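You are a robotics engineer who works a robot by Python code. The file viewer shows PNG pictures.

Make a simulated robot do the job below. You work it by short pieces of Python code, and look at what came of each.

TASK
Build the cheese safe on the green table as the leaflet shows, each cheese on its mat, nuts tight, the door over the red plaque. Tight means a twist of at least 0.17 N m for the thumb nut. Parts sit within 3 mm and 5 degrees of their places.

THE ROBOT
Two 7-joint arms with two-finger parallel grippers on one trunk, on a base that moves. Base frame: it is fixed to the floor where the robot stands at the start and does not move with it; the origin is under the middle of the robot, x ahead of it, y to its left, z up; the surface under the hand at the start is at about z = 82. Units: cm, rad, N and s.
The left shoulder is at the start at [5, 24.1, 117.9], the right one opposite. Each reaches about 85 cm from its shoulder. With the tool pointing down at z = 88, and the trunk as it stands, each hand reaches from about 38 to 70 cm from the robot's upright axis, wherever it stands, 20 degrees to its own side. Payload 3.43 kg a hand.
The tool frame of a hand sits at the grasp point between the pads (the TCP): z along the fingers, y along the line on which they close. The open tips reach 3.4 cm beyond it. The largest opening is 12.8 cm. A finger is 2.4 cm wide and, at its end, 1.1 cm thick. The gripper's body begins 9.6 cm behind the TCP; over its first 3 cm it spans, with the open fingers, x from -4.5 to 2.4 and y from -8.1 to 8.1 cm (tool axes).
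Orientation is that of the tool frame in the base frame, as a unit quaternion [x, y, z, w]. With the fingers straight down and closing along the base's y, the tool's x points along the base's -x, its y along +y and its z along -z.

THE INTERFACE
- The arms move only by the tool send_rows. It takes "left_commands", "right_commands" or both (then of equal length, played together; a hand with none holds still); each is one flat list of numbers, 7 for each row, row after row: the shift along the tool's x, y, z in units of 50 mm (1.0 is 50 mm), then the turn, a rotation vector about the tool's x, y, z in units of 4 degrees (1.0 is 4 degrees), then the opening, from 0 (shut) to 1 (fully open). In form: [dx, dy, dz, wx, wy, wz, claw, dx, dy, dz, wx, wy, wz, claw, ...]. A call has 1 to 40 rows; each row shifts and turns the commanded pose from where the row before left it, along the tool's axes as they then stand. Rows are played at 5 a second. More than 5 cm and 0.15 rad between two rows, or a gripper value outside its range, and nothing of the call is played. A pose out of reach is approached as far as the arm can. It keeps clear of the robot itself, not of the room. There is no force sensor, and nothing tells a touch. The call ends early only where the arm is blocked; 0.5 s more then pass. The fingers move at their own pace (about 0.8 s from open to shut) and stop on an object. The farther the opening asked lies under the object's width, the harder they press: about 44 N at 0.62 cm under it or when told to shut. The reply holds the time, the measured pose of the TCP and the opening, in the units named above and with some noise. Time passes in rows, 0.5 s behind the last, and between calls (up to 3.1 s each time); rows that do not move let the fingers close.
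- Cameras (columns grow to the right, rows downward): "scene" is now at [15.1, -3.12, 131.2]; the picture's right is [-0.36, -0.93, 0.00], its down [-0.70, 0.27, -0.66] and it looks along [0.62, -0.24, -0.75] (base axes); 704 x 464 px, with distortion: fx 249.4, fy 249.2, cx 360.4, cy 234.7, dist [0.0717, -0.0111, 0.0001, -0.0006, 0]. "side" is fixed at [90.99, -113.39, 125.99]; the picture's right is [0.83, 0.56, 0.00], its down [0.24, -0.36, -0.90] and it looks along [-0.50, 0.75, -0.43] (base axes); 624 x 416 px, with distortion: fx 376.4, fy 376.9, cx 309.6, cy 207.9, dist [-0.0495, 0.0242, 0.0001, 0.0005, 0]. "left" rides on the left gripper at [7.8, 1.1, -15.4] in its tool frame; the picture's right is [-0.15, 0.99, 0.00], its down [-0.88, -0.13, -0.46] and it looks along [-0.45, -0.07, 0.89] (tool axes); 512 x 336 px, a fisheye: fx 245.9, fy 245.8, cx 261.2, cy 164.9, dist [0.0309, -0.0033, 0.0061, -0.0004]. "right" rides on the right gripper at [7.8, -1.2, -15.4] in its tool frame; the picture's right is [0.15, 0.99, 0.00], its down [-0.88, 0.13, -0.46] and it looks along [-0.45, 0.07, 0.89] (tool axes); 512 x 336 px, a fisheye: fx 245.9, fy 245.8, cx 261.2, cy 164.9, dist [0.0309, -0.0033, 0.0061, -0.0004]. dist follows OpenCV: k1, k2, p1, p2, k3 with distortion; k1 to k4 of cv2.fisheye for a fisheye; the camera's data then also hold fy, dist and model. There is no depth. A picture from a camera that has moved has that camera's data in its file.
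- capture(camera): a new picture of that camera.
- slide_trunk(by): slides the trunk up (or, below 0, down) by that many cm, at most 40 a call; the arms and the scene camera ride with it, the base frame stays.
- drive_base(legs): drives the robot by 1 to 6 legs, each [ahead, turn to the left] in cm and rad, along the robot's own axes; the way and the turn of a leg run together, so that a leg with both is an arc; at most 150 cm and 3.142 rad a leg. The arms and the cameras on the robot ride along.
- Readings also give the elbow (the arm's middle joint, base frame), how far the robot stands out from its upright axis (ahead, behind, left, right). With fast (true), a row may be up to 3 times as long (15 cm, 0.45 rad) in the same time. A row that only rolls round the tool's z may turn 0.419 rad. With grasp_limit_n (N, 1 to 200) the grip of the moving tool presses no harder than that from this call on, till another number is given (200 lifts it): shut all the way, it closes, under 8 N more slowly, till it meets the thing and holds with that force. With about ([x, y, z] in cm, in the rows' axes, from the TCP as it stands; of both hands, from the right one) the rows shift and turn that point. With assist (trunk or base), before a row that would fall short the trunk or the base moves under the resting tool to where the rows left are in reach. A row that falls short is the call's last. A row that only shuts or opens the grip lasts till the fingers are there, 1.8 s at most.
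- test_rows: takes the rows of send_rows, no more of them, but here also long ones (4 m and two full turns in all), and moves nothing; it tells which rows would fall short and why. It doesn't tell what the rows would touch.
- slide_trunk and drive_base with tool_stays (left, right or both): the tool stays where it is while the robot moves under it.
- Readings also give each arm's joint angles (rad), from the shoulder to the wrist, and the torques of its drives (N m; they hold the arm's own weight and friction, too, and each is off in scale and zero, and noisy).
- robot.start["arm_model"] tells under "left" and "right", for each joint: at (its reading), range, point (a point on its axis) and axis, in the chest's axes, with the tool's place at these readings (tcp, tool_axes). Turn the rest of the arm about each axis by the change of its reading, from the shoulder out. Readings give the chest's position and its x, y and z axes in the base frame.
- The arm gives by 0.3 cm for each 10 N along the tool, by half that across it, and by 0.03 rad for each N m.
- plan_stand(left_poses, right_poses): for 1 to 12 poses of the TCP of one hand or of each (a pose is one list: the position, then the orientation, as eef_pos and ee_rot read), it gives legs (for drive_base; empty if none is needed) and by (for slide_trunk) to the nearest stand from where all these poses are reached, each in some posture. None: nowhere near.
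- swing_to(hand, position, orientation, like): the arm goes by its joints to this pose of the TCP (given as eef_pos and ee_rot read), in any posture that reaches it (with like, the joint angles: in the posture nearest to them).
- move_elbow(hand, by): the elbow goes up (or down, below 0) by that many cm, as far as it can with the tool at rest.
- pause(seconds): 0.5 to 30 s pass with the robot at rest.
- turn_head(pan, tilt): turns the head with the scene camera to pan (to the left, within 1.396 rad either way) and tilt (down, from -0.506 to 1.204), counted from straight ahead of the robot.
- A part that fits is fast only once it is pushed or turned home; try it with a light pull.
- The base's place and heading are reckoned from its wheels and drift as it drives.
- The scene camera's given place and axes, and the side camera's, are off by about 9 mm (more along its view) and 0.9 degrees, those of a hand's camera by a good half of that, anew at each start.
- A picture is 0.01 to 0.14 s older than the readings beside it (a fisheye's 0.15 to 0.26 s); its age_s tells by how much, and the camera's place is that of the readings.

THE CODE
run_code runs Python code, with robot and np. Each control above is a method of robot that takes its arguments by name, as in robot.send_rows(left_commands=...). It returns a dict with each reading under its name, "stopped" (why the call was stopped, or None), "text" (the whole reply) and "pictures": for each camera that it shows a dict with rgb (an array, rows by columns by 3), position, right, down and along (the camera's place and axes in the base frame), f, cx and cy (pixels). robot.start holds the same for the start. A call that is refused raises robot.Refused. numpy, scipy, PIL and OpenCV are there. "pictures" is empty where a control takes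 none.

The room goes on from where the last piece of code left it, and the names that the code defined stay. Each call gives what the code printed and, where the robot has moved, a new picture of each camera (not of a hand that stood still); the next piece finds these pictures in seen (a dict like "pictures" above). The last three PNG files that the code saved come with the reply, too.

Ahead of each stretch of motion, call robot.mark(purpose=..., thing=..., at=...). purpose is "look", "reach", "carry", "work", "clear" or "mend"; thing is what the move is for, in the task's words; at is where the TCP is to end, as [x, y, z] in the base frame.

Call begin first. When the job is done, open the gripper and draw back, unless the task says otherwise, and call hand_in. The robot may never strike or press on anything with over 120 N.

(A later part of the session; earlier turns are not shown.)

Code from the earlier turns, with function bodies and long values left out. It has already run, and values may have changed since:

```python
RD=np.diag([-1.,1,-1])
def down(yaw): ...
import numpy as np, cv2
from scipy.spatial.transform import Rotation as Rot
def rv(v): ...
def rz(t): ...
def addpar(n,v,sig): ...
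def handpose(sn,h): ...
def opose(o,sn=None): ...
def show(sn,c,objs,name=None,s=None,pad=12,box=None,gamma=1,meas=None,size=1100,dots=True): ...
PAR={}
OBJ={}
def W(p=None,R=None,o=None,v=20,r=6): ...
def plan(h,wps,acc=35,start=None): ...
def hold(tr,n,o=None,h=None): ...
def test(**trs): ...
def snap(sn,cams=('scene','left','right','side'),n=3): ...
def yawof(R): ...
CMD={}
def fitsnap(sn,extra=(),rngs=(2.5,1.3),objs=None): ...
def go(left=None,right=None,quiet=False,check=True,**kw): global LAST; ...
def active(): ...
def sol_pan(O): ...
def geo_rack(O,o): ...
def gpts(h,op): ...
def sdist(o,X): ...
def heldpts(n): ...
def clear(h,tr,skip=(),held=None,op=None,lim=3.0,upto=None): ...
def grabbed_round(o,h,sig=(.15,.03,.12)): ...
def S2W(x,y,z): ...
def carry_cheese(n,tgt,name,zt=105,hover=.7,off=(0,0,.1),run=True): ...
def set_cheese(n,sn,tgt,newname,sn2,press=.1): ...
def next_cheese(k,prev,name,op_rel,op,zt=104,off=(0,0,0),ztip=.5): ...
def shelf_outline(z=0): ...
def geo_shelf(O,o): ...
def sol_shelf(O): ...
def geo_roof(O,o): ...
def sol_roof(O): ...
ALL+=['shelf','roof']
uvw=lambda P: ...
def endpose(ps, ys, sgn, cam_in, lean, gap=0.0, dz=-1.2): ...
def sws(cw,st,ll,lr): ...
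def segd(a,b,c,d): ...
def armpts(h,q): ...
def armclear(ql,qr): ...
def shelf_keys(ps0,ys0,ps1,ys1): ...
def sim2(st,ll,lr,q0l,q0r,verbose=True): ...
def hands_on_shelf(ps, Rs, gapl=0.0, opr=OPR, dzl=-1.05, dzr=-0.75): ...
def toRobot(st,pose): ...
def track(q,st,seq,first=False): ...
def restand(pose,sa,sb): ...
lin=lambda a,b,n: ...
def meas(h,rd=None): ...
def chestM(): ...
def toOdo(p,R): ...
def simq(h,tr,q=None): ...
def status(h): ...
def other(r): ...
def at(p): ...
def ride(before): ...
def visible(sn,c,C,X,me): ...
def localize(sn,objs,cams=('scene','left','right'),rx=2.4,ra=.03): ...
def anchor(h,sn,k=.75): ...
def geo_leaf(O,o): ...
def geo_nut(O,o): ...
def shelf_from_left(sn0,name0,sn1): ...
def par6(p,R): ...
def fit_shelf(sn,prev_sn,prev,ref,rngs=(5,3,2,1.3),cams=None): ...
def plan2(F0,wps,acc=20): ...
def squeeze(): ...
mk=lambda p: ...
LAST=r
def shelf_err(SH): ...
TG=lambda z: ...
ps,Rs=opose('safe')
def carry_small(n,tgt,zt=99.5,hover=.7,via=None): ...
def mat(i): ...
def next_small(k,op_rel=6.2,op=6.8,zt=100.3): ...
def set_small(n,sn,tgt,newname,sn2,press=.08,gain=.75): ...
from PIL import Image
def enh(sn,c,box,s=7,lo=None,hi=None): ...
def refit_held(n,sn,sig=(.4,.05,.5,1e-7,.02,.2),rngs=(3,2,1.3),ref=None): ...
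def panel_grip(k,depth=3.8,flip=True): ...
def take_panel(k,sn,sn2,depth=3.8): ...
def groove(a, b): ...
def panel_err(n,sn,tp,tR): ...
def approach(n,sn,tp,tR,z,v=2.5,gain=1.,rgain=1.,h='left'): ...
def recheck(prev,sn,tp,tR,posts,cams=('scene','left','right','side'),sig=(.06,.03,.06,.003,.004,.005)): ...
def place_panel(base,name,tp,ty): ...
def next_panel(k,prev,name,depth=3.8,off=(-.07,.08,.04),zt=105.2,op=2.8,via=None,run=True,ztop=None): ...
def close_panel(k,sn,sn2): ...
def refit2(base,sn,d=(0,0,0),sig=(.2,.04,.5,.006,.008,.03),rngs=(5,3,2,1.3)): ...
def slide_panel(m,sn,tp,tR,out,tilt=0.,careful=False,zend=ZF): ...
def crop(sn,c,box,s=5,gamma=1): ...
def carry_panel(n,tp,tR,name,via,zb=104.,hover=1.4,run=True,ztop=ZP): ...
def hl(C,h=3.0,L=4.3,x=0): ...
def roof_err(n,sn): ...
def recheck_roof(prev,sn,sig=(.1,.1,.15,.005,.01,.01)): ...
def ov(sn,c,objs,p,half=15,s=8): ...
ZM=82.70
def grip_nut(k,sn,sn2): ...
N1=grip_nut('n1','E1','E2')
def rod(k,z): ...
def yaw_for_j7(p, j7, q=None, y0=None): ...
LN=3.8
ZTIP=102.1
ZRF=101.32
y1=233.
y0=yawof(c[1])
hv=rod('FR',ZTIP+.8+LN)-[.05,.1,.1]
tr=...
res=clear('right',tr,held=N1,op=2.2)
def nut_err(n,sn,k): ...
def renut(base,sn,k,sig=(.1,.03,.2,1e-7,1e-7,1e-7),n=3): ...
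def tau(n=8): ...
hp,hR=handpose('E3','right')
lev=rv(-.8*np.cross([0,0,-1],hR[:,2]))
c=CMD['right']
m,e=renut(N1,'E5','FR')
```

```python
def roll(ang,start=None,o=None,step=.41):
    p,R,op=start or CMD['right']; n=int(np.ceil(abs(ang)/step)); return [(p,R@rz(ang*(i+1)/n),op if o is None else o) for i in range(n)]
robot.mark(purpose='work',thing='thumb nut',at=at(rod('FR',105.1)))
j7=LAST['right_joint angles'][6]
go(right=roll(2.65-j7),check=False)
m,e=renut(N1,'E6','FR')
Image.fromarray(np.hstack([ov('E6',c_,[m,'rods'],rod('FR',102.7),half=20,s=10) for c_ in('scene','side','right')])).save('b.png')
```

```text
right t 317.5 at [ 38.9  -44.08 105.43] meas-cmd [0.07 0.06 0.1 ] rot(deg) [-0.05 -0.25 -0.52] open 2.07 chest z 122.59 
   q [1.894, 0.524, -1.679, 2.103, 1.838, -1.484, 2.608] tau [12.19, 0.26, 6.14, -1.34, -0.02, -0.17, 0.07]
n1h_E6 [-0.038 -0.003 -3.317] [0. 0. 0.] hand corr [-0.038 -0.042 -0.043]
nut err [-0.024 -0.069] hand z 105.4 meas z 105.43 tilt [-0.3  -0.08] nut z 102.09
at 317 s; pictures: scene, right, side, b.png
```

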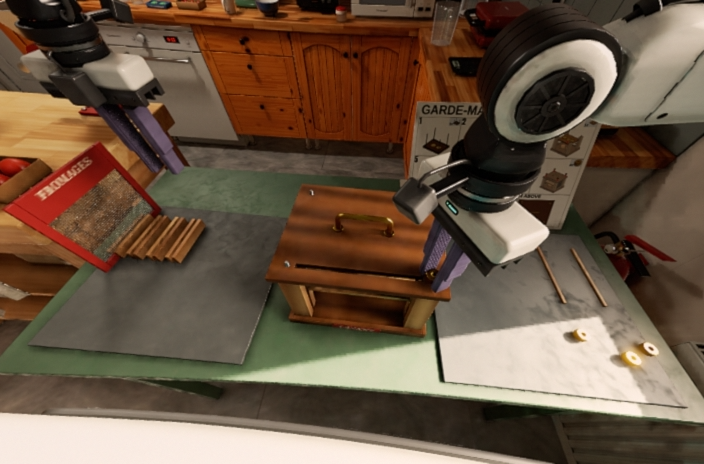

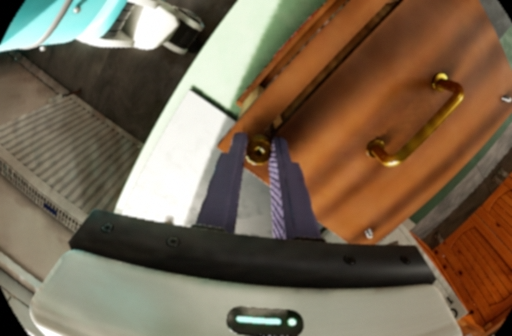

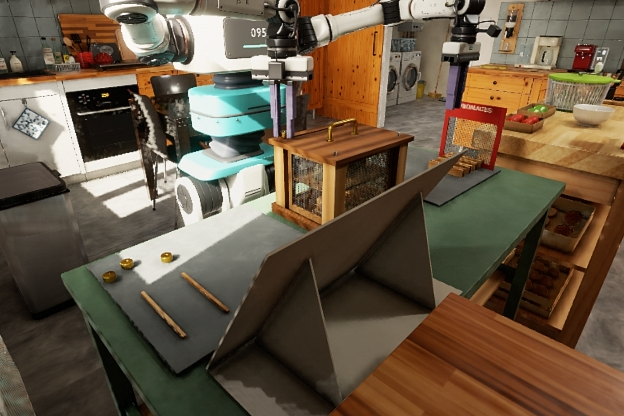

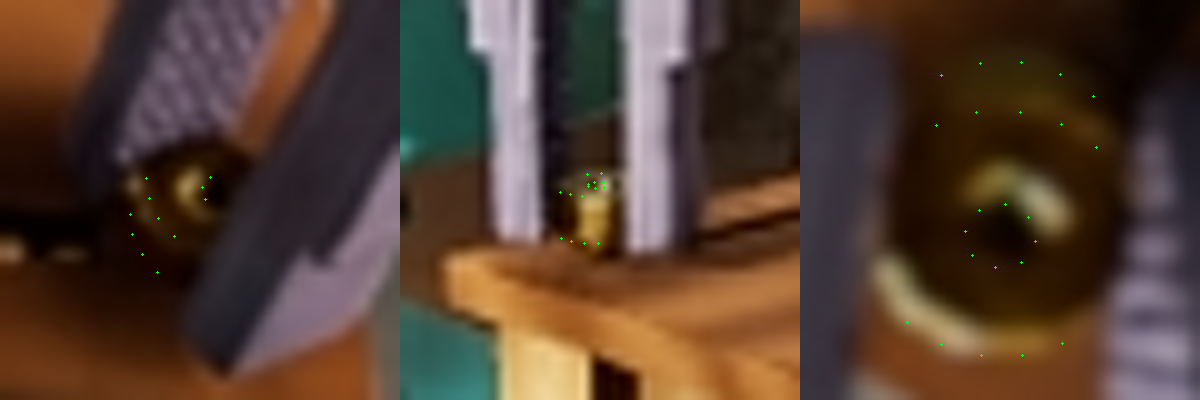

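```python
def stroke(ang,dz=.2,start=None):
    p,R,op=start or CMD['right']; a=(p-[0,0,dz*.6],R@rz(.14),op); mid=roll(ang-.28,a); b=(mid[-1][0]-[0,0,dz*.4],mid[-1][1]@rz(.14),op); return [a]+mid+[b]
def regrip(j_to=-2.65):
    j7=LAST['right_joint angles'][6]; c=CMD['right']; o=[(c[0],c[1],3.4)]; back=roll(j_to-j7,o[-1]); return o+back+[back[-1],(back[-1][0],back[-1][1],0)]
go(right=regrip(),check=False)
go(right=stroke(2.62-LAST['right_joint angles'][6]),check=False)
m,e=renut(N1,'E7','FR')
Image.fromarray(np.hstack([ov('E7',c_,[m,'rods'],rod('FR',102.7),half=20,s=10) for c_ in('scene','side','right')])).save('b.png')
```

```text
right t 322.5 at [ 38.77 -44.01 105.45] meas-cmd [-0.06  0.13  0.12] rot(deg) [ 0.34 -0.16 -0.38] open 2.16 chest z 122.63 
   q [1.611, 0.518, -1.386, 2.105, 1.707, -1.728, -2.604] tau [13.69, 0.28, 8.35, -1.91, -0.53, -0.03, 0.0]
right t 326.0 at [ 38.91 -44.   105.21] meas-cmd [0.08 0.14 0.08] rot(deg) [ 0.03 -0.29 -0.57] open 2.15 chest z 122.65 
   q [1.881, 0.524, -1.677, 2.105, 1.826, -1.484, 2.578] tau [11.83, 0.56, 7.04, -2.43, -0.1, -0.12, 0.01]
n1h_E7 [-0.079  0.001 -3.249] [0. 0. 0.] hand corr [-0.073 -0.003 -0.023]
nut err [-0.073  0.123] hand z 105.21 meas z 105.21 tilt [-0.34 -0.17] nut z 101.96
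at 326 s; pictures: scene, side, b.png
```

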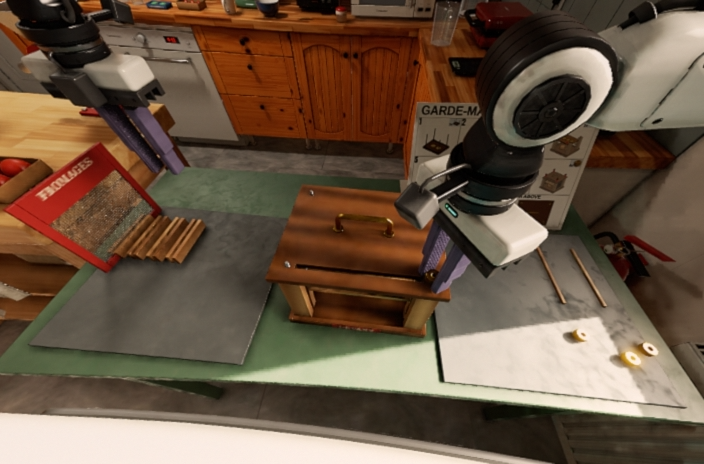

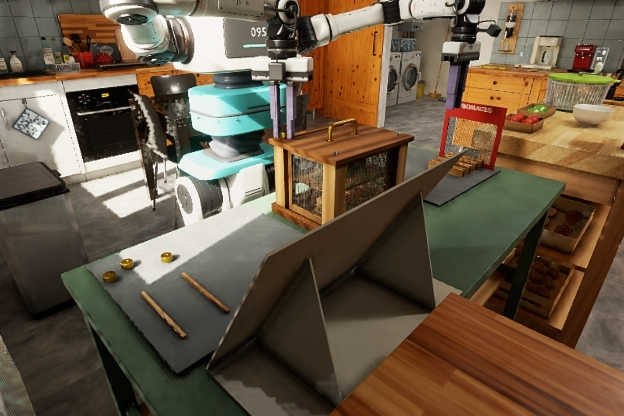

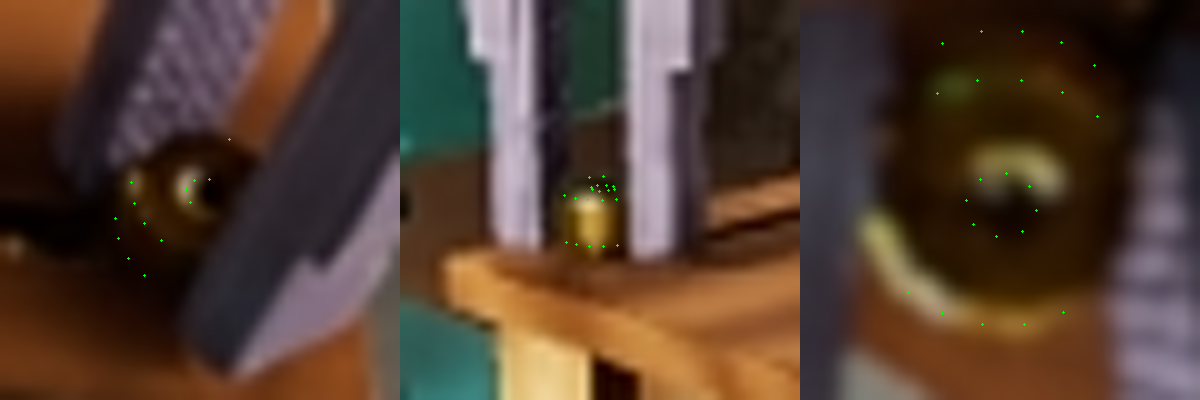

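```python
go(right=regrip(),check=False,grasp_limit_n=15)
def rd(): 
    r=LAST; print('  j7 %.3f tau7 %.2f open %.2f z %.2f yawerr %.2f'%(r['right_joint angles'][6],r['right_joint torques'][6],r['right_opening'],meas('right')[0][2],np.degrees(Rot.from_matrix(meas('right')[1]@CMD['right'][1].T).as_rotvec()[2]))); return r['right_joint torques'][6]
rd()
for i in range(4):
    go(right=roll(1.22),check=False,quiet=True); t=rd()
    if abs(t)>.14: break
m,e=renut(N1,'E8','FR')
Image.fromarray(np.hstack([ov('E8',c_,[m,'rods'],rod('FR',102.7),half=20,s=10) for c_ in('scene','side','right')])).save('b.png')
```

```text
right t 331.2 at [ 38.81 -44.08 105.14] meas-cmd [-0.02  0.06  0.02] rot(deg) [ 0.2  -0.09 -0.33] open 2.28 chest z 122.63 
   q [1.616, 0.52, -1.405, 2.105, 1.703, -1.714, -2.613] tau [13.6, 0.27, 8.32, -2.25, -0.43, -0.03, -0.06]
  j7 -2.613 tau7 -0.06 open 2.28 z 105.14 yawerr -0.33
  j7 -1.389 tau7 -0.02 open 2.19 z 105.08 yawerr -0.46
  j7 -0.180 tau7 0.09 open 2.19 z 105.19 yawerr -0.68
  j7 1.031 tau7 0.00 open 2.19 z 105.14 yawerr -0.53
  j7 2.234 tau7 0.01 open 2.19 z 105.15 yawerr -0.65
n1h_E8 [-0.09   0.011 -3.225] [0. 0. 0.] hand corr [-0.024  0.019  0.038]
nut err [-0.023  0.136] hand z 105.17 meas z 105.15 tilt [ 0.04 -0.01] nut z 101.95
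at 335 s; pictures: scene, right, side, b.png
```

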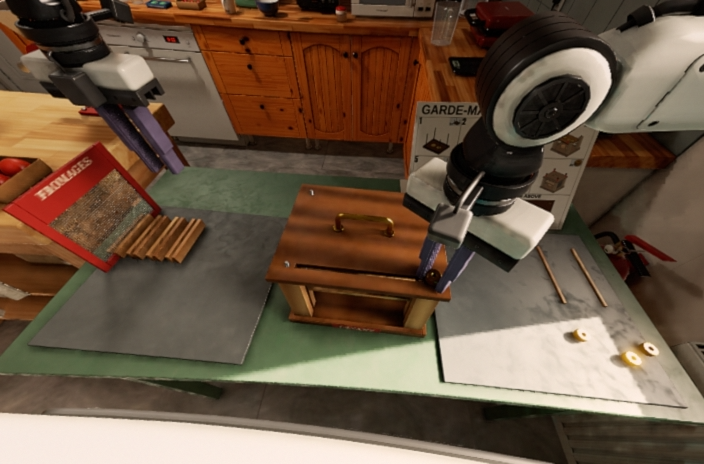

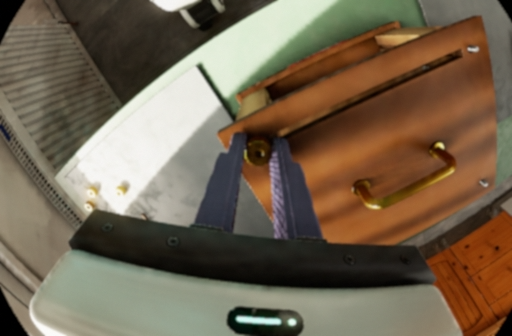

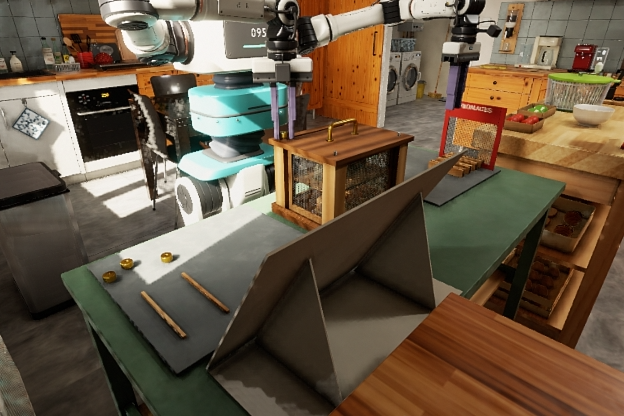

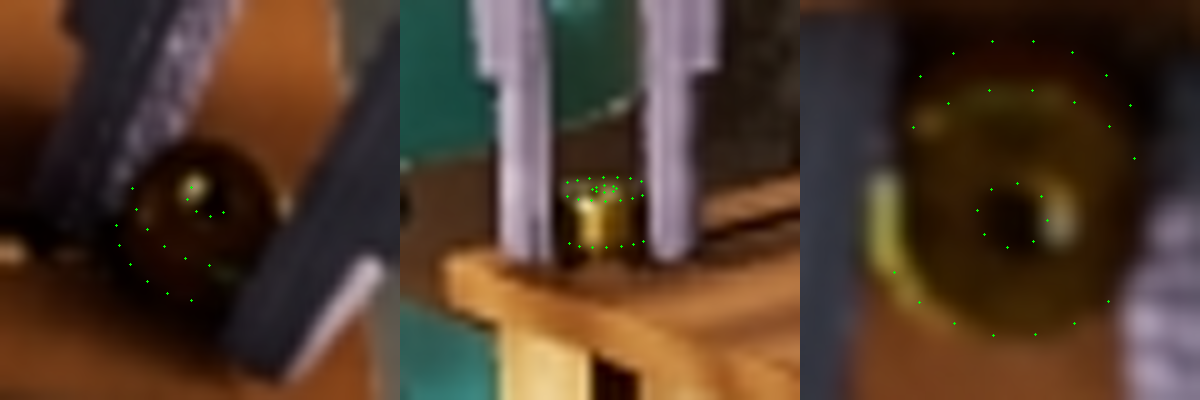

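```python
go(right=regrip(),check=False,grasp_limit_n=30,quiet=True); rd()
go(right=stroke(2.6,dz=.1),check=False,quiet=True); t=rd()
if abs(t)<.15:
    go(right=roll(2.62-LAST['right_joint angles'][6]),check=False,quiet=True); rd()
m,e=renut(N1,'E9','FR',n=5)
Image.fromarray(np.hstack([ov('E9',c_,[m,'rods'],rod('FR',102.7),half=20,s=10) for c_ in('scene','side','right')])).save('b.png')
```

```text
j7 -2.613 tau7 0.08 open 2.19 z 105.18 yawerr -0.34
  j7 -0.019 tau7 0.10 open 2.19 z 105.16 yawerr -0.38
  j7 2.595 tau7 0.00 open 2.19 z 105.11 yawerr -0.20
n1h_E9 [-0.045 -0.017 -3.343] [0. 0. 0.] hand corr [-0.014  0.006 -0.13 ]
nut err [-0.037  0.057] hand z 104.99 meas z 105.11 tilt [-0.37  0.05] nut z 101.65
at 344 s; pictures: scene, right, side, b.png
```

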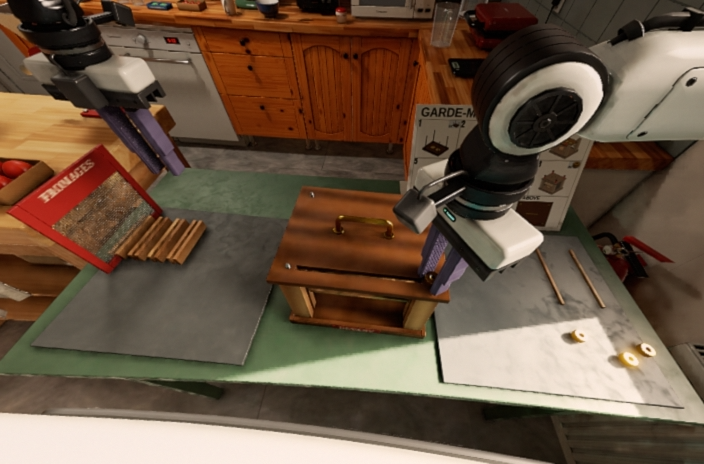

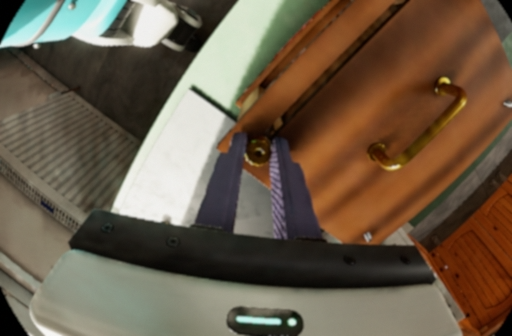

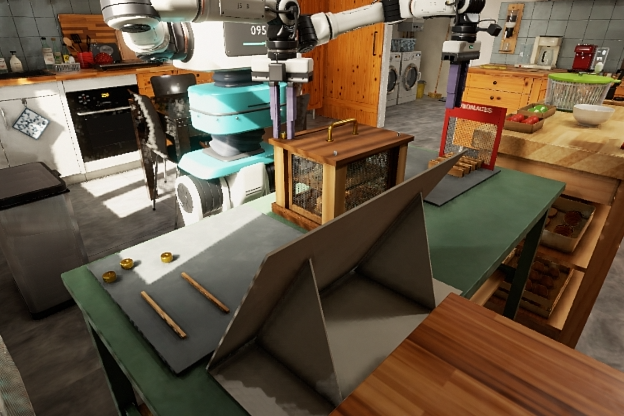

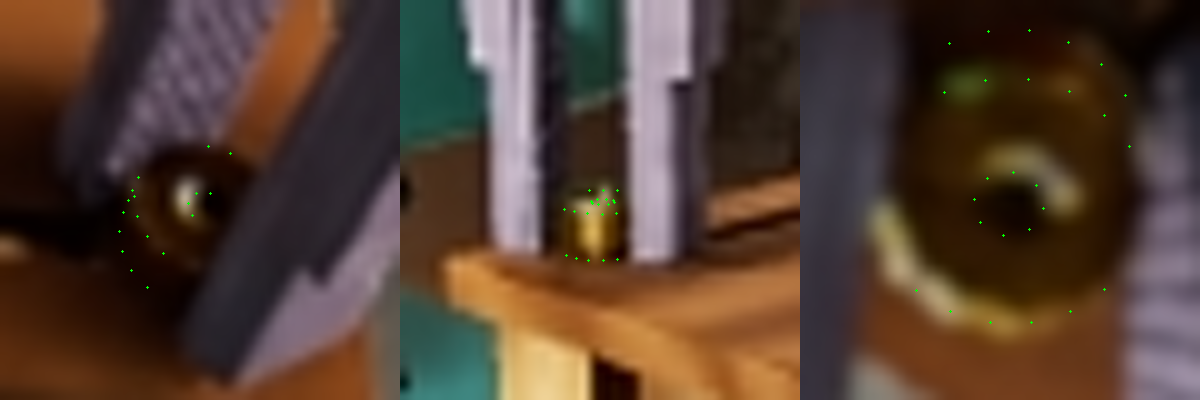

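```python
def creep(steps=(.06,.05,.03,.02),start=None):
    p,R,op=start or CMD['right']; return [(p,R@rz(a),op) for a in np.cumsum(steps)]
go(right=creep(),check=False,quiet=True); rd()
print(LAST['right_joint torques'])
```

```text
j7 2.756 tau7 0.05 open 2.19 z 105.12 yawerr -0.42
[16.45, 1.26, 10.22, -2.76, -0.23, -0.01, 0.05]
at 345 s; pictures: scene, right, side
```

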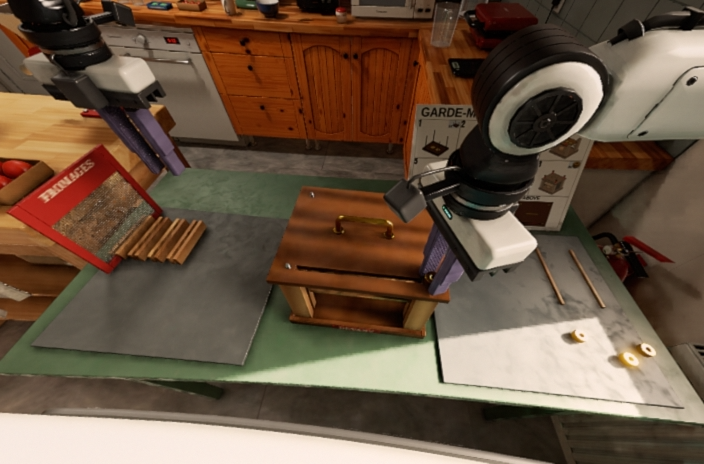

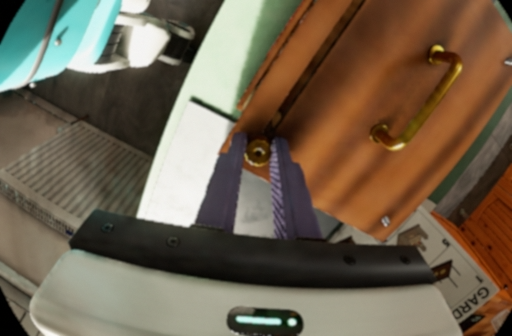

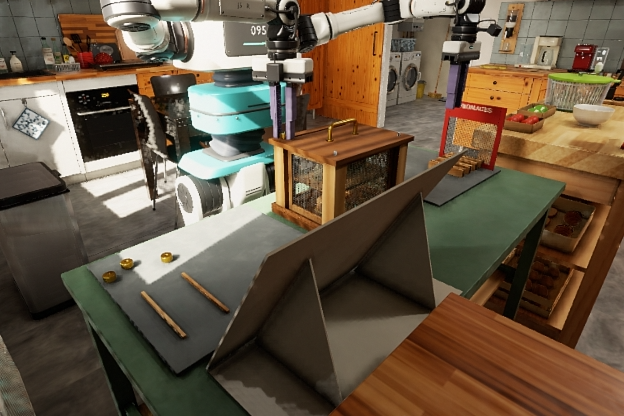

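```python
def rd(): 
    r=LAST; print('  j7 %.3f tau7 %.2f tau1 %.1f tau3 %.1f open %.2f z %.2f (cmd %.2f) yawerr %.2f'%(r['right_joint angles'][6],r['right_joint torques'][6],r['right_joint torques'][0],r['right_joint torques'][2],r['right_opening'],meas('right')[0][2],CMD['right'][0][2],np.degrees(Rot.from_matrix(meas('right')[1]@CMD['right'][1].T).as_rotvec()[2]))); return r['right_joint torques'][6]
def turn(ang,dz=0):
    tr=roll(ang-.24); e_=creep((.13,.07,.04),tr[-1])
    if dz: e_=[(p-[0,0,dz],R,o) for p,R,o in e_]
    return tr+e_
go(right=regrip(),check=False,quiet=True); rd()
go(right=turn(2.6),check=False,quiet=True); t=rd()
if abs(t)<.15:
    go(right=turn(2.65-LAST['right_joint angles'][6]),check=False,quiet=True); t=rd()
m,e=renut(N1,'F1','FR',n=5)
Image.fromarray(np.hstack([ov('F1',c_,[m,'rods'],rod('FR',102.7),half=20,s=10) for c_ in('scene','side','right')])).save('b.png')
```

```text
j7 -2.615 tau7 0.00 tau1 10.4 tau3 5.5 open 2.20 z 105.30 (cmd 105.03) yawerr -0.37
  j7 -0.030 tau7 0.09 tau1 12.0 tau3 5.9 open 2.20 z 105.27 (cmd 105.03) yawerr -0.34
  j7 2.623 tau7 0.18 tau1 12.5 tau3 6.8 open 2.03 z 105.15 (cmd 105.03) yawerr -0.01
n1h_F1 [-0.04  -0.    -3.311] [0. 0. 0.] hand corr [-0.081 -0.024 -0.074]
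nut err [-0.055 -0.032] hand z 105.09 meas z 105.15 tilt [-0.32 -0.1 ] nut z 101.78
at 355 s; pictures: scene, right, side, b.png
```

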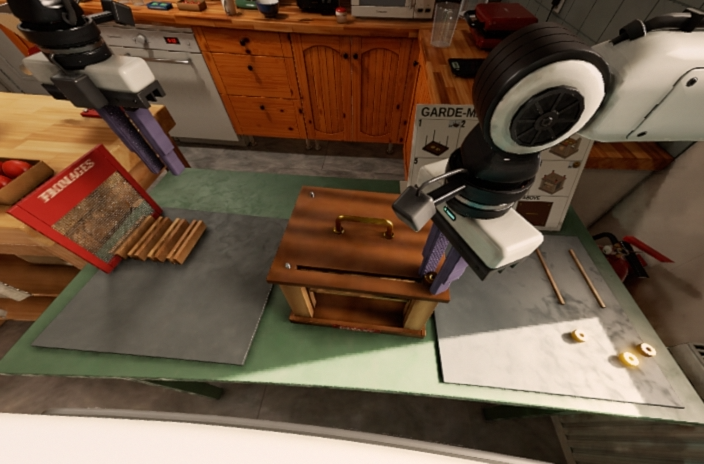

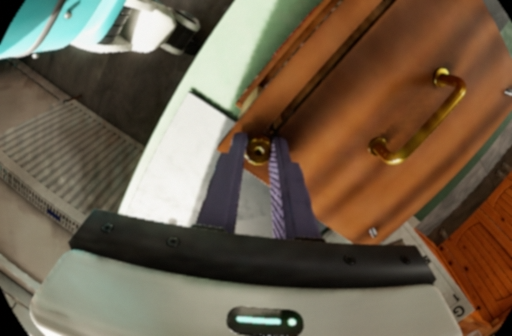

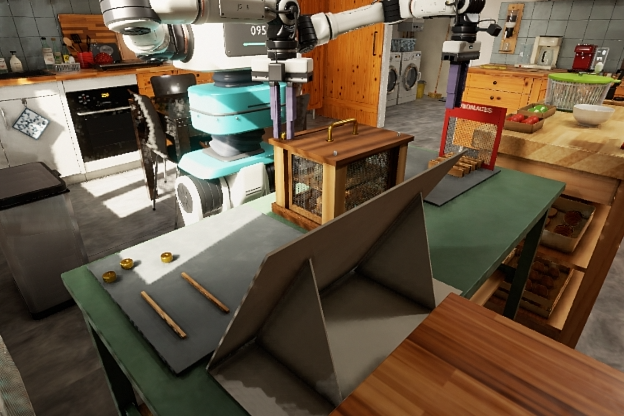

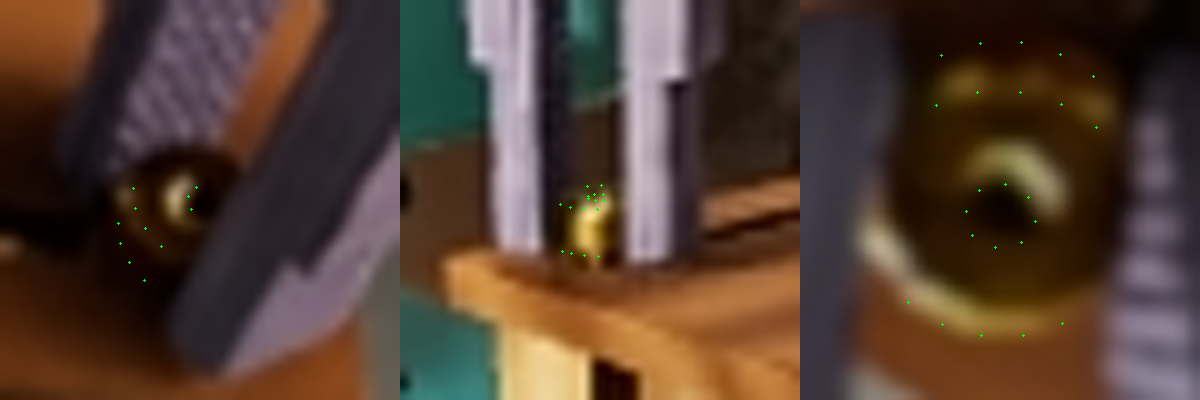

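```python
for i in range(3):
    go(right=creep((.03,.03,.02)),check=False,quiet=True); t=rd()
    if t>.33: break
```

```text
j7 2.704 tau7 0.40 tau1 12.4 tau3 6.6 open 2.03 z 105.19 (cmd 105.03) yawerr 0.02
at 356 s; pictures: scene, right, side
```

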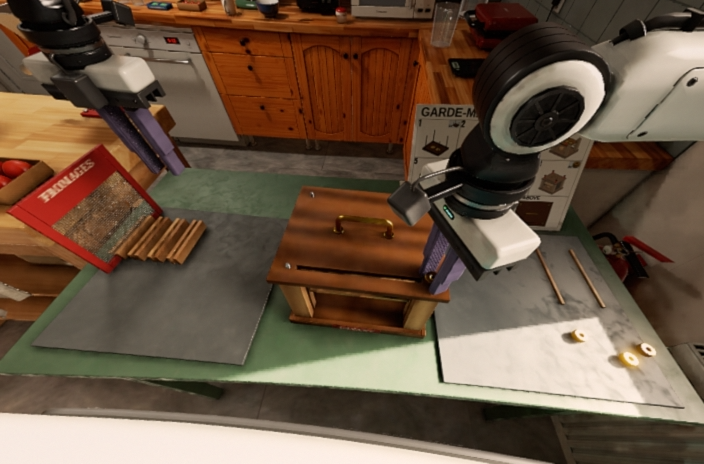

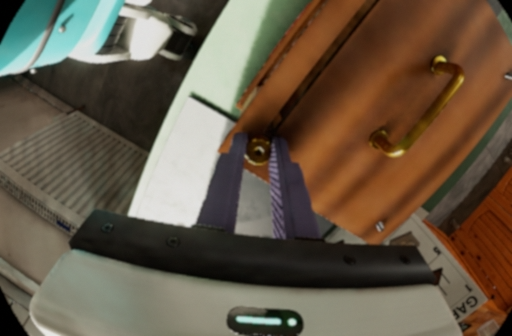

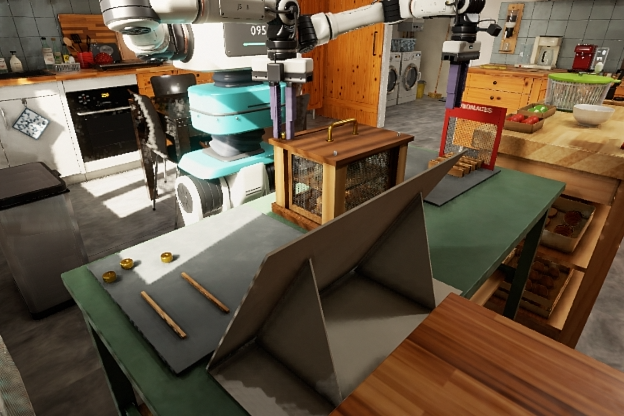

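```python
for i in range(2):
    LAST=robot.pause(seconds=.5); rd()
def nut_placed(base,name,k):
    addpar(name,rod(k,ZRF+.35),[.05,.05,.15]); OBJ[name]=dict(OBJ['n4'],par=[name,'dnut']); ALL[ALL.index(base)]=name
nut_placed(N1,'tFR','FR')
def next_nut(k,run=True,zt=108.5,dy=150,via=None):
    c=CMD['right']; rel=(c[0],c[1],3.6); CMD['right']=rel; y0=yawof(c[1]); gn=np.r_[PAR[k][:2],ZM+.38+3.4]-[.05,.15,0]; l=Rs.T@(c[0]-ps)
    v1=S2W(l[0],min(l[1]-8,-22),zt) if via is None else via
    f=np.linalg.norm(v1-c[0])/(np.linalg.norm(v1-c[0])+np.linalg.norm(gn+[0,0,4]-v1))
    tr=plan('right',[W(np.r_[c[0][:2],zt],r=1.2,v=10),W(v1,down(y0+dy*f),r=6,v=20),W(gn+[0,0,4],down(y0+dy),r=2,v=20),W(gn,v=6)],acc=30); q=simq('right',tr); res=clear('right',tr); CMD['right']=c
    if not run: return tr
    assert all(v[0]>.25 or k_[1][0]=='t' for k_,v in res.items())
    robot.mark(purpose='clear',thing='thumb nut',at=at(np.r_[c[0][:2],zt])); go(right=[rel],quiet=True)
    robot.mark(purpose='reach',thing='thumb nut',at=at(gn)); go(right=hold(tr,1),grasp_limit_n=30)
tr=next_nut('n2',run=False); print(np.array([np.r_[t[0],yawof(t[1])] for t in tr]).round(1)[::2])
```

```text
j7 2.709 tau7 0.08 tau1 11.7 tau3 7.2 open 2.03 z 105.16 (cmd 105.03) yawerr -0.16
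  j7 2.710 tau7 0.08 tau1 11.5 tau3 7.0 open 2.03 z 105.17 (cmd 105.03) yawerr -0.35
 sim right rows 25 maxerr 0.00 margins [1.1  0.93 0.79 0.26 0.99 0.35 0.31] end [ 1.36  1.43 -1.78  1.96  1.37 -1.2  -0.92]
 clearances [(('fing', 'roofP'), (0.6, 0)), (('fing', 'tFR'), (0.6, 0)), (('fing', 'n2'), (0.7, 23)), (('fing', 'rods'), (1.4, 0)), (('fing', 'qFR'), (1.7, 0)), (('fing', 'pR'), (1.9, 0))]
[[ 38.8 -44.1 105.6 -77.2]
 [ 38.6 -45.4 108.5 -72.2]
 [ 37.7 -49.2 108.5 -56.8]
 [ 36.9 -52.9 108.3 -41.4]
 [ 36.3 -56.3 106.8 -26.1]
 [ 35.8 -59.5 104.4 -10.7]
 [ 35.3 -62.7 101.8   4.7]
 [ 34.9 -65.8  99.3  20.1]
 [ 34.4 -69.   96.7  35.5]
 [ 33.9 -72.2  94.1  50.8]
 [ 33.5 -75.3  91.6  66.2]
 [ 33.3 -76.7  88.2  72.8]
 [ 33.3 -76.7  86.5  72.8]]
at 357 s; pictures: scene, side
```

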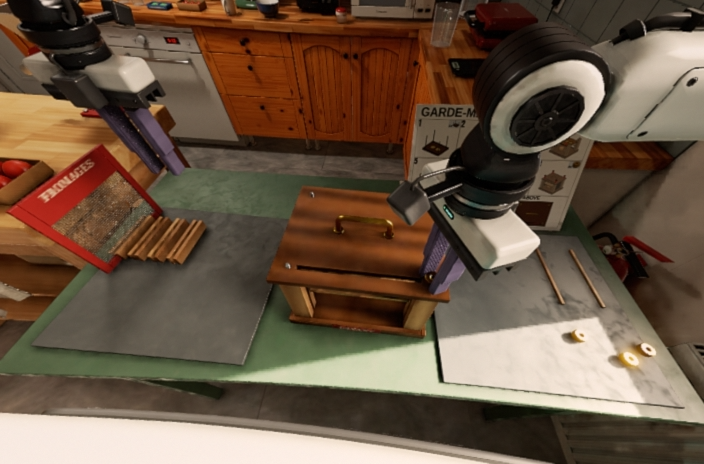

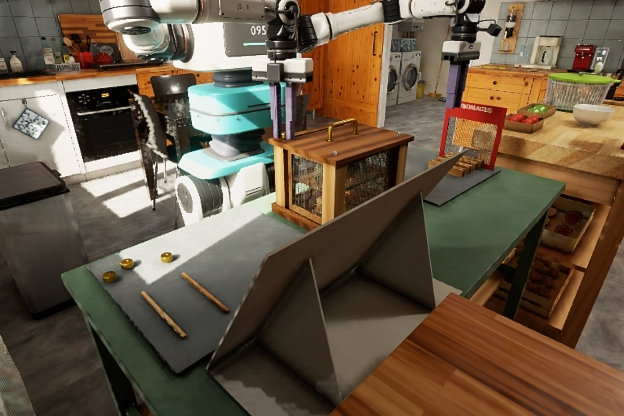

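```python
go(right=creep((.04,.04,.04)),check=False,quiet=True); t=rd()
```

```text
j7 2.817 tau7 0.47 tau1 12.0 tau3 6.2 open 2.06 z 105.14 (cmd 105.03) yawerr 0.46
at 358 s; pictures: scene, right, side
```

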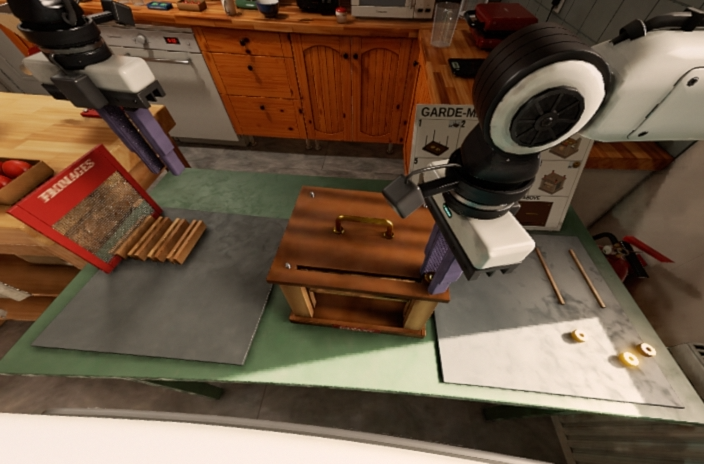

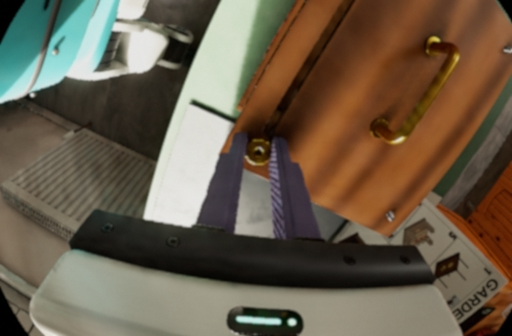

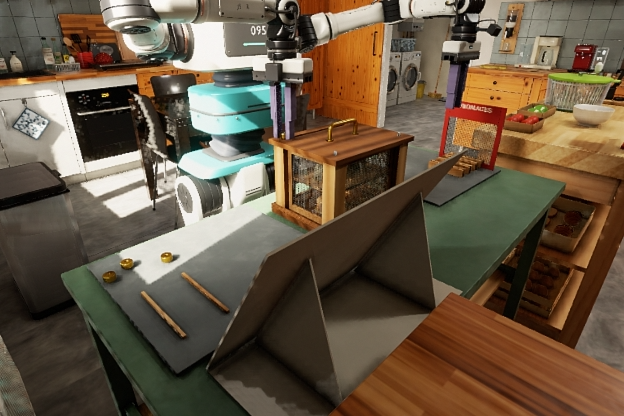

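```python
next_nut('n2',dy=140)
snap('F2',n=3); fitsnap('F2',['n2','tFR']); hp,hR=handpose('F2','right'); print(PAR['n2'],(hR@RD).T@(PAR['n2']-hp),'off',hp-CMD['right'][0],'tFR',PAR['tFR']-rod('FR',ZRF))
N2=grip_nut('n2','F2','F3')
Image.fromarray(np.hstack([ov('F3','right',[N2],opose(N2,'F3')[0]+[0,0,.6],half=20,s=10)]+[ov('F3',c_,['tFR'],rod('FR',102.2),half=20,s=10) for c_ in('scene','side')])).save('b.png')
y_,q_=yaw_for_j7(rod('BR',106),-2.72); print(y_,q_,yawof(CMD['right'][1]))
for k in('FL','BL'):
    tr=plan('right',[W(CMD['right'][0]+[0,0,22]),W(rod(k,108.3)),W(rod(k,105.1))]); print(k,test(right=tr))
```

```text
sim right rows 24 maxerr 0.00 margins [1.09 0.93 0.77 0.26 0.99 0.36 0.19] end [ 1.37  1.43 -1.79  1.96  1.38 -1.19 -0.62]
 clearances [(('fing', 'roofP'), (0.6, 0)), (('fing', 'tFR'), (0.6, 0)), (('fing', 'n2'), (0.7, 23)), (('fing', 'rods'), (1.4, 0)), (('fing', 'qFR'), (1.7, 0)), (('fing', 'pR'), (1.9, 0))]
right t 363.5 at [ 33.24 -76.48  86.33] meas-cmd [-0.05  0.18 -0.15] rot(deg) [ 0.33 -0.3  -0.44] open 3.56 chest z 123.23 
   q [1.292, 1.433, -1.717, 1.965, 1.367, -1.192, -0.609] tau [6.84, 4.17, 7.53, 0.49, -0.12, 0.14, 0.06]
[ 33.328 -76.508  83.1  ] [ 0.026 -0.086 -3.218] off [-0.055  0.165 -0.162] tFR [0.053 0.045 0.196]
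right t 365.9 at [ 33.35 -76.46  86.51] meas-cmd [-0.02  0.21 -0.1 ] rot(deg) [ 0.24 -0.3  -0.46] open 2.05 chest z 123.23 
   q [1.293, 1.433, -1.714, 1.965, 1.368, -1.197, -0.609] tau [7.3, 3.18, 7.7, 0.2, -0.07, -0.05, -0.02]
in hand before squeeze [-0.072 -0.    -3.41 ]
n2h [-0.04  -0.003 -3.31 ]
204.85179077505074 [ 1.665  0.365 -1.506  1.427  1.644 -1.681 -0.121] 55.925618986563876
FL every row is in reach
BL right hand would fall short: row 21, 22 (row 21: the arm would meet the robot's body; short by 1.4 cm and 0.0 rad; no clear posture reaches the last pose from here; it does with the base 10.0 cm ahead and 0.0 to the left; it does with the tool turned by [0.209, -0.157, 0.0] rad about the base axes; with assist the robot looks for a place from which the rows are in reach)
at 366 s; pictures: scene, right, side, b.png
```

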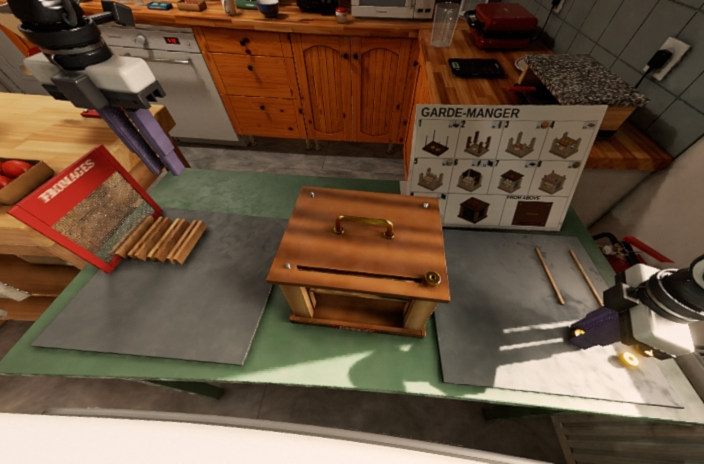

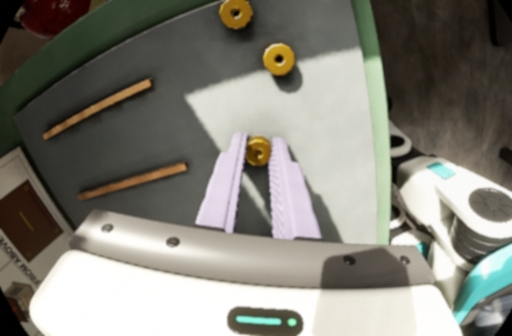

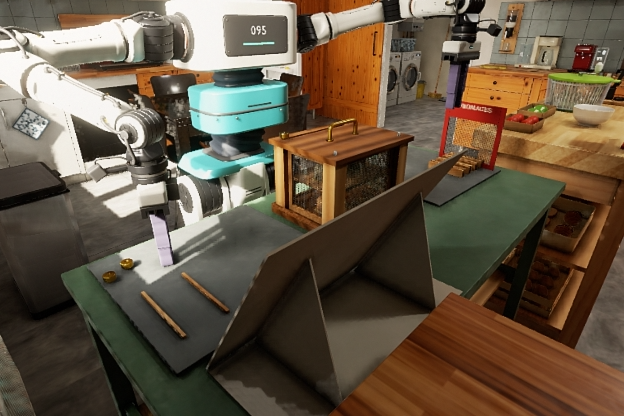

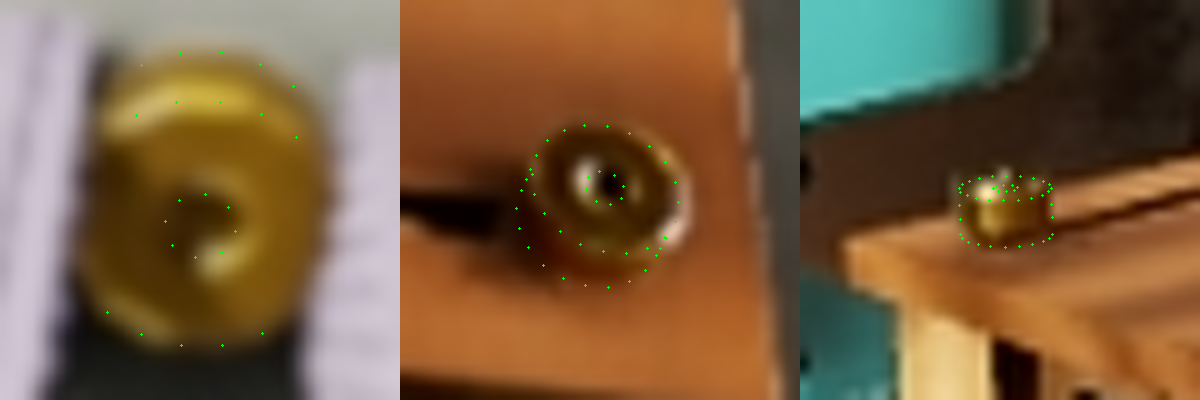

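```python
def carry_nut(n,k,run=True,off=(.05,.1,.1),j7=-2.74,zt=108.3,hov=.7,via=None):
    c=CMD['right']; y0=yawof(c[1]); y1,_=yaw_for_j7(rod(k,106),j7); hv=rod(k,ZTIP+hov+LN)-off; l=Rs.T@(hv-ps); v1=S2W(l[0]*.6-2,-22,zt)
    P=[c[0]+[0,0,4],v1]+(via or [])+[np.r_[hv[:2],zt]]; L=np.r_[0,np.cumsum([np.linalg.norm(b-a) for a,b in zip(P[:-1],P[1:])])]; L/=L[-1]
    wps=[W(P[0],r=2,v=10)]+[W(p,down(y0+(y1-y0)*f),r=(1 if f==1 else 5),v=18) for p,f in zip(P[1:],L[1:])]+[W(hv,v=5)]
    tr=plan('right',wps,acc=25); q=simq('right',tr); res=clear('right',tr,held=n,op=2.2)
    if not run: return tr
    assert all(v[0]>.7 for v in res.values())
    robot.mark(purpose='carry',thing='thumb nut',at=at(hv-[0,0,hov+.3])); go(right=hold(tr,2))
carry_nut(N2,'BR')
m,e=renut(N2,'F4','BR')
show('F4','right',[m,'roofP'],name='a.png',size=900); Image.fromarray(np.hstack([ov('F4',c_,[m,'rods'],rod('BR',102.7),half=20,s=10) for c_ in('scene','side','right')])).save('b.png')
```

```text
sim right rows 25 maxerr 0.00 margins [1.26 0.77 0.87 0.47 1.16 0.27 0.26] end [ 1.69  0.37 -1.52  1.43  1.66 -1.68 -2.74]
 clearances [(('fing', 'rods'), (1.3, 24)), (('held', 'rods'), (1.3, 24)), (('fing', 'roofP'), (1.8, 24)), (('held', 'roofP'), (1.9, 24)), (('fing', 'qBR'), (3.0, 24))]
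right t 371.4 at [ 55.04 -47.74 106.42] meas-cmd [-0.01  0.01 -0.08] rot(deg) [ 0.32 -0.34 -0.66] open 2.05 chest z 123.13 
   q [1.693, 0.375, -1.531, 1.433, 1.672, -1.662, -2.733] tau [18.14, 0.04, 8.76, -1.27, 0.01, -0.07, 0.06]
n2h_F4 [-0.113  0.05  -3.296] [0. 0. 0.] hand corr [ 0.015 -0.037  0.099]
nut err [ 0.157 -0.099] hand z 106.52 meas z 106.42 tilt [ 0.47 -0.35] nut z 103.23
at 371 s; pictures: scene, right, side, a.png, b.png
```

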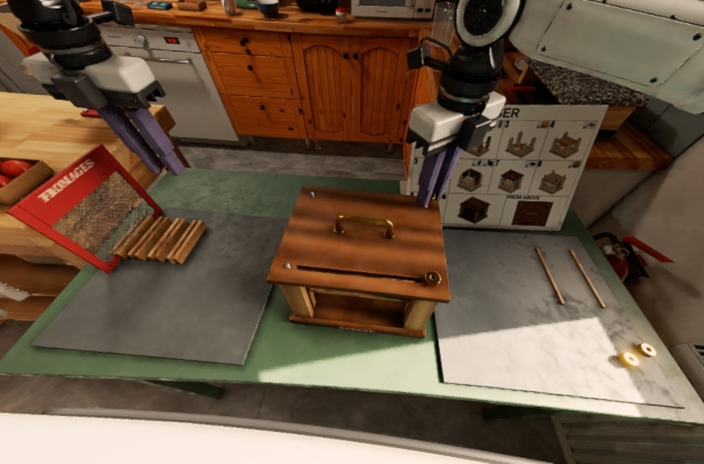

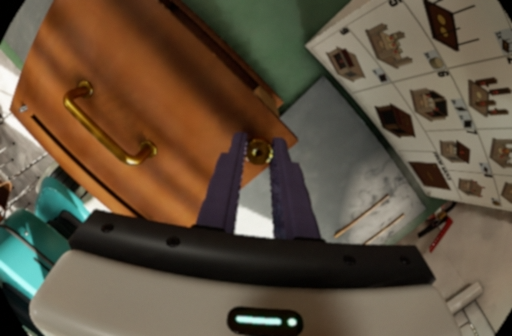

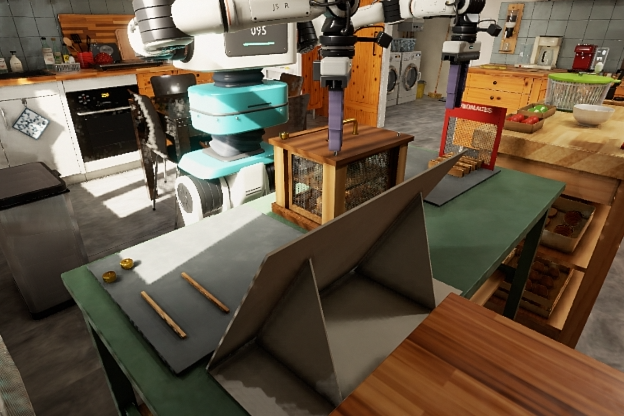

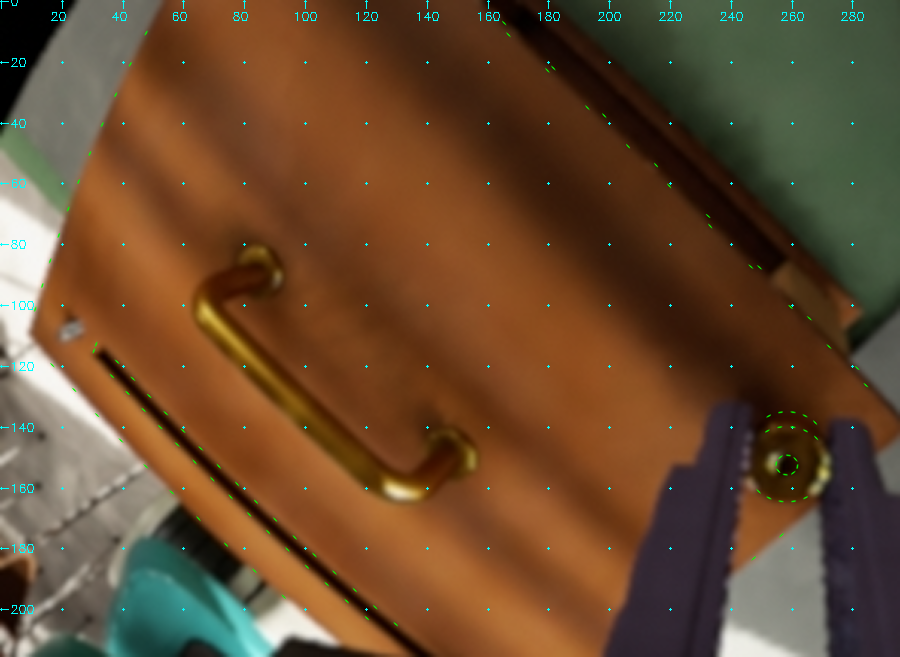

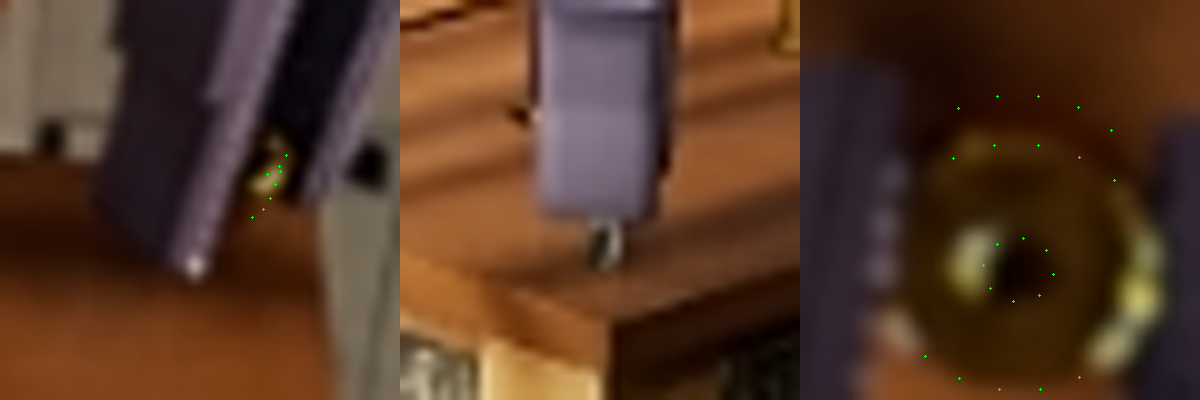

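```python
def seat_nut(base,m,sn,k,zc=105.42):
    hp,hR=handpose(sn,'right'); l=(PAR[base][:3]*.65+PAR[m][:3]*.35); e=hp+hR@RD@l-rod(k,0); c=CMD['right']; t=-.8*np.cross([0,0,-1],hR[:,2]); lev=rv(t); sw=np.cross(t,[0,0,-3.6])
    d=-(e[:2]+sw[:2])*.85; print('e',e[:2],'corr',d)
    go(right=hold(plan('right',[W(c[0]+np.r_[d,-.3],lev@c[1],v=1.5,r=.1),W(c[0]+np.r_[d,zc-hp[2]],v=1.5)],acc=8),1)); rd()
seat_nut(N2,m,'F4','BR')
m,e=renut(N2,'F5','BR')
Image.fromarray(np.hstack([ov('F5',c_,[m,'rods'],rod('BR',102.7),half=20,s=10) for c_ in('scene','side','right')])).save('b.png')
```

```text
e [ 0.099 -0.087] corr [-0.07   0.094]
right t 372.7 at [ 54.96 -47.64 105.53] meas-cmd [-0.02  0.02  0.13] rot(deg) [ 0.36 -0.48 -0.74] open 2.05 chest z 123.14 
   q [1.679, 0.374, -1.538, 1.438, 1.66, -1.653, -2.726] tau [16.28, 1.31, 7.53, -1.63, -0.26, -0.7, 0.0]
  j7 -2.726 tau7 0.00 tau1 16.3 tau3 7.5 open 2.05 z 105.53 (cmd 105.40) yawerr -0.74
n2h_F5 [-0.015  0.065 -3.54 ] [0. 0. 0.] hand corr [0.01  0.005 0.054]
nut err [-0.033 -0.021] hand z 105.61 meas z 105.53 tilt [ 0.12 -0.21] nut z 102.07
at 373 s; pictures: scene, right, side, b.png
```

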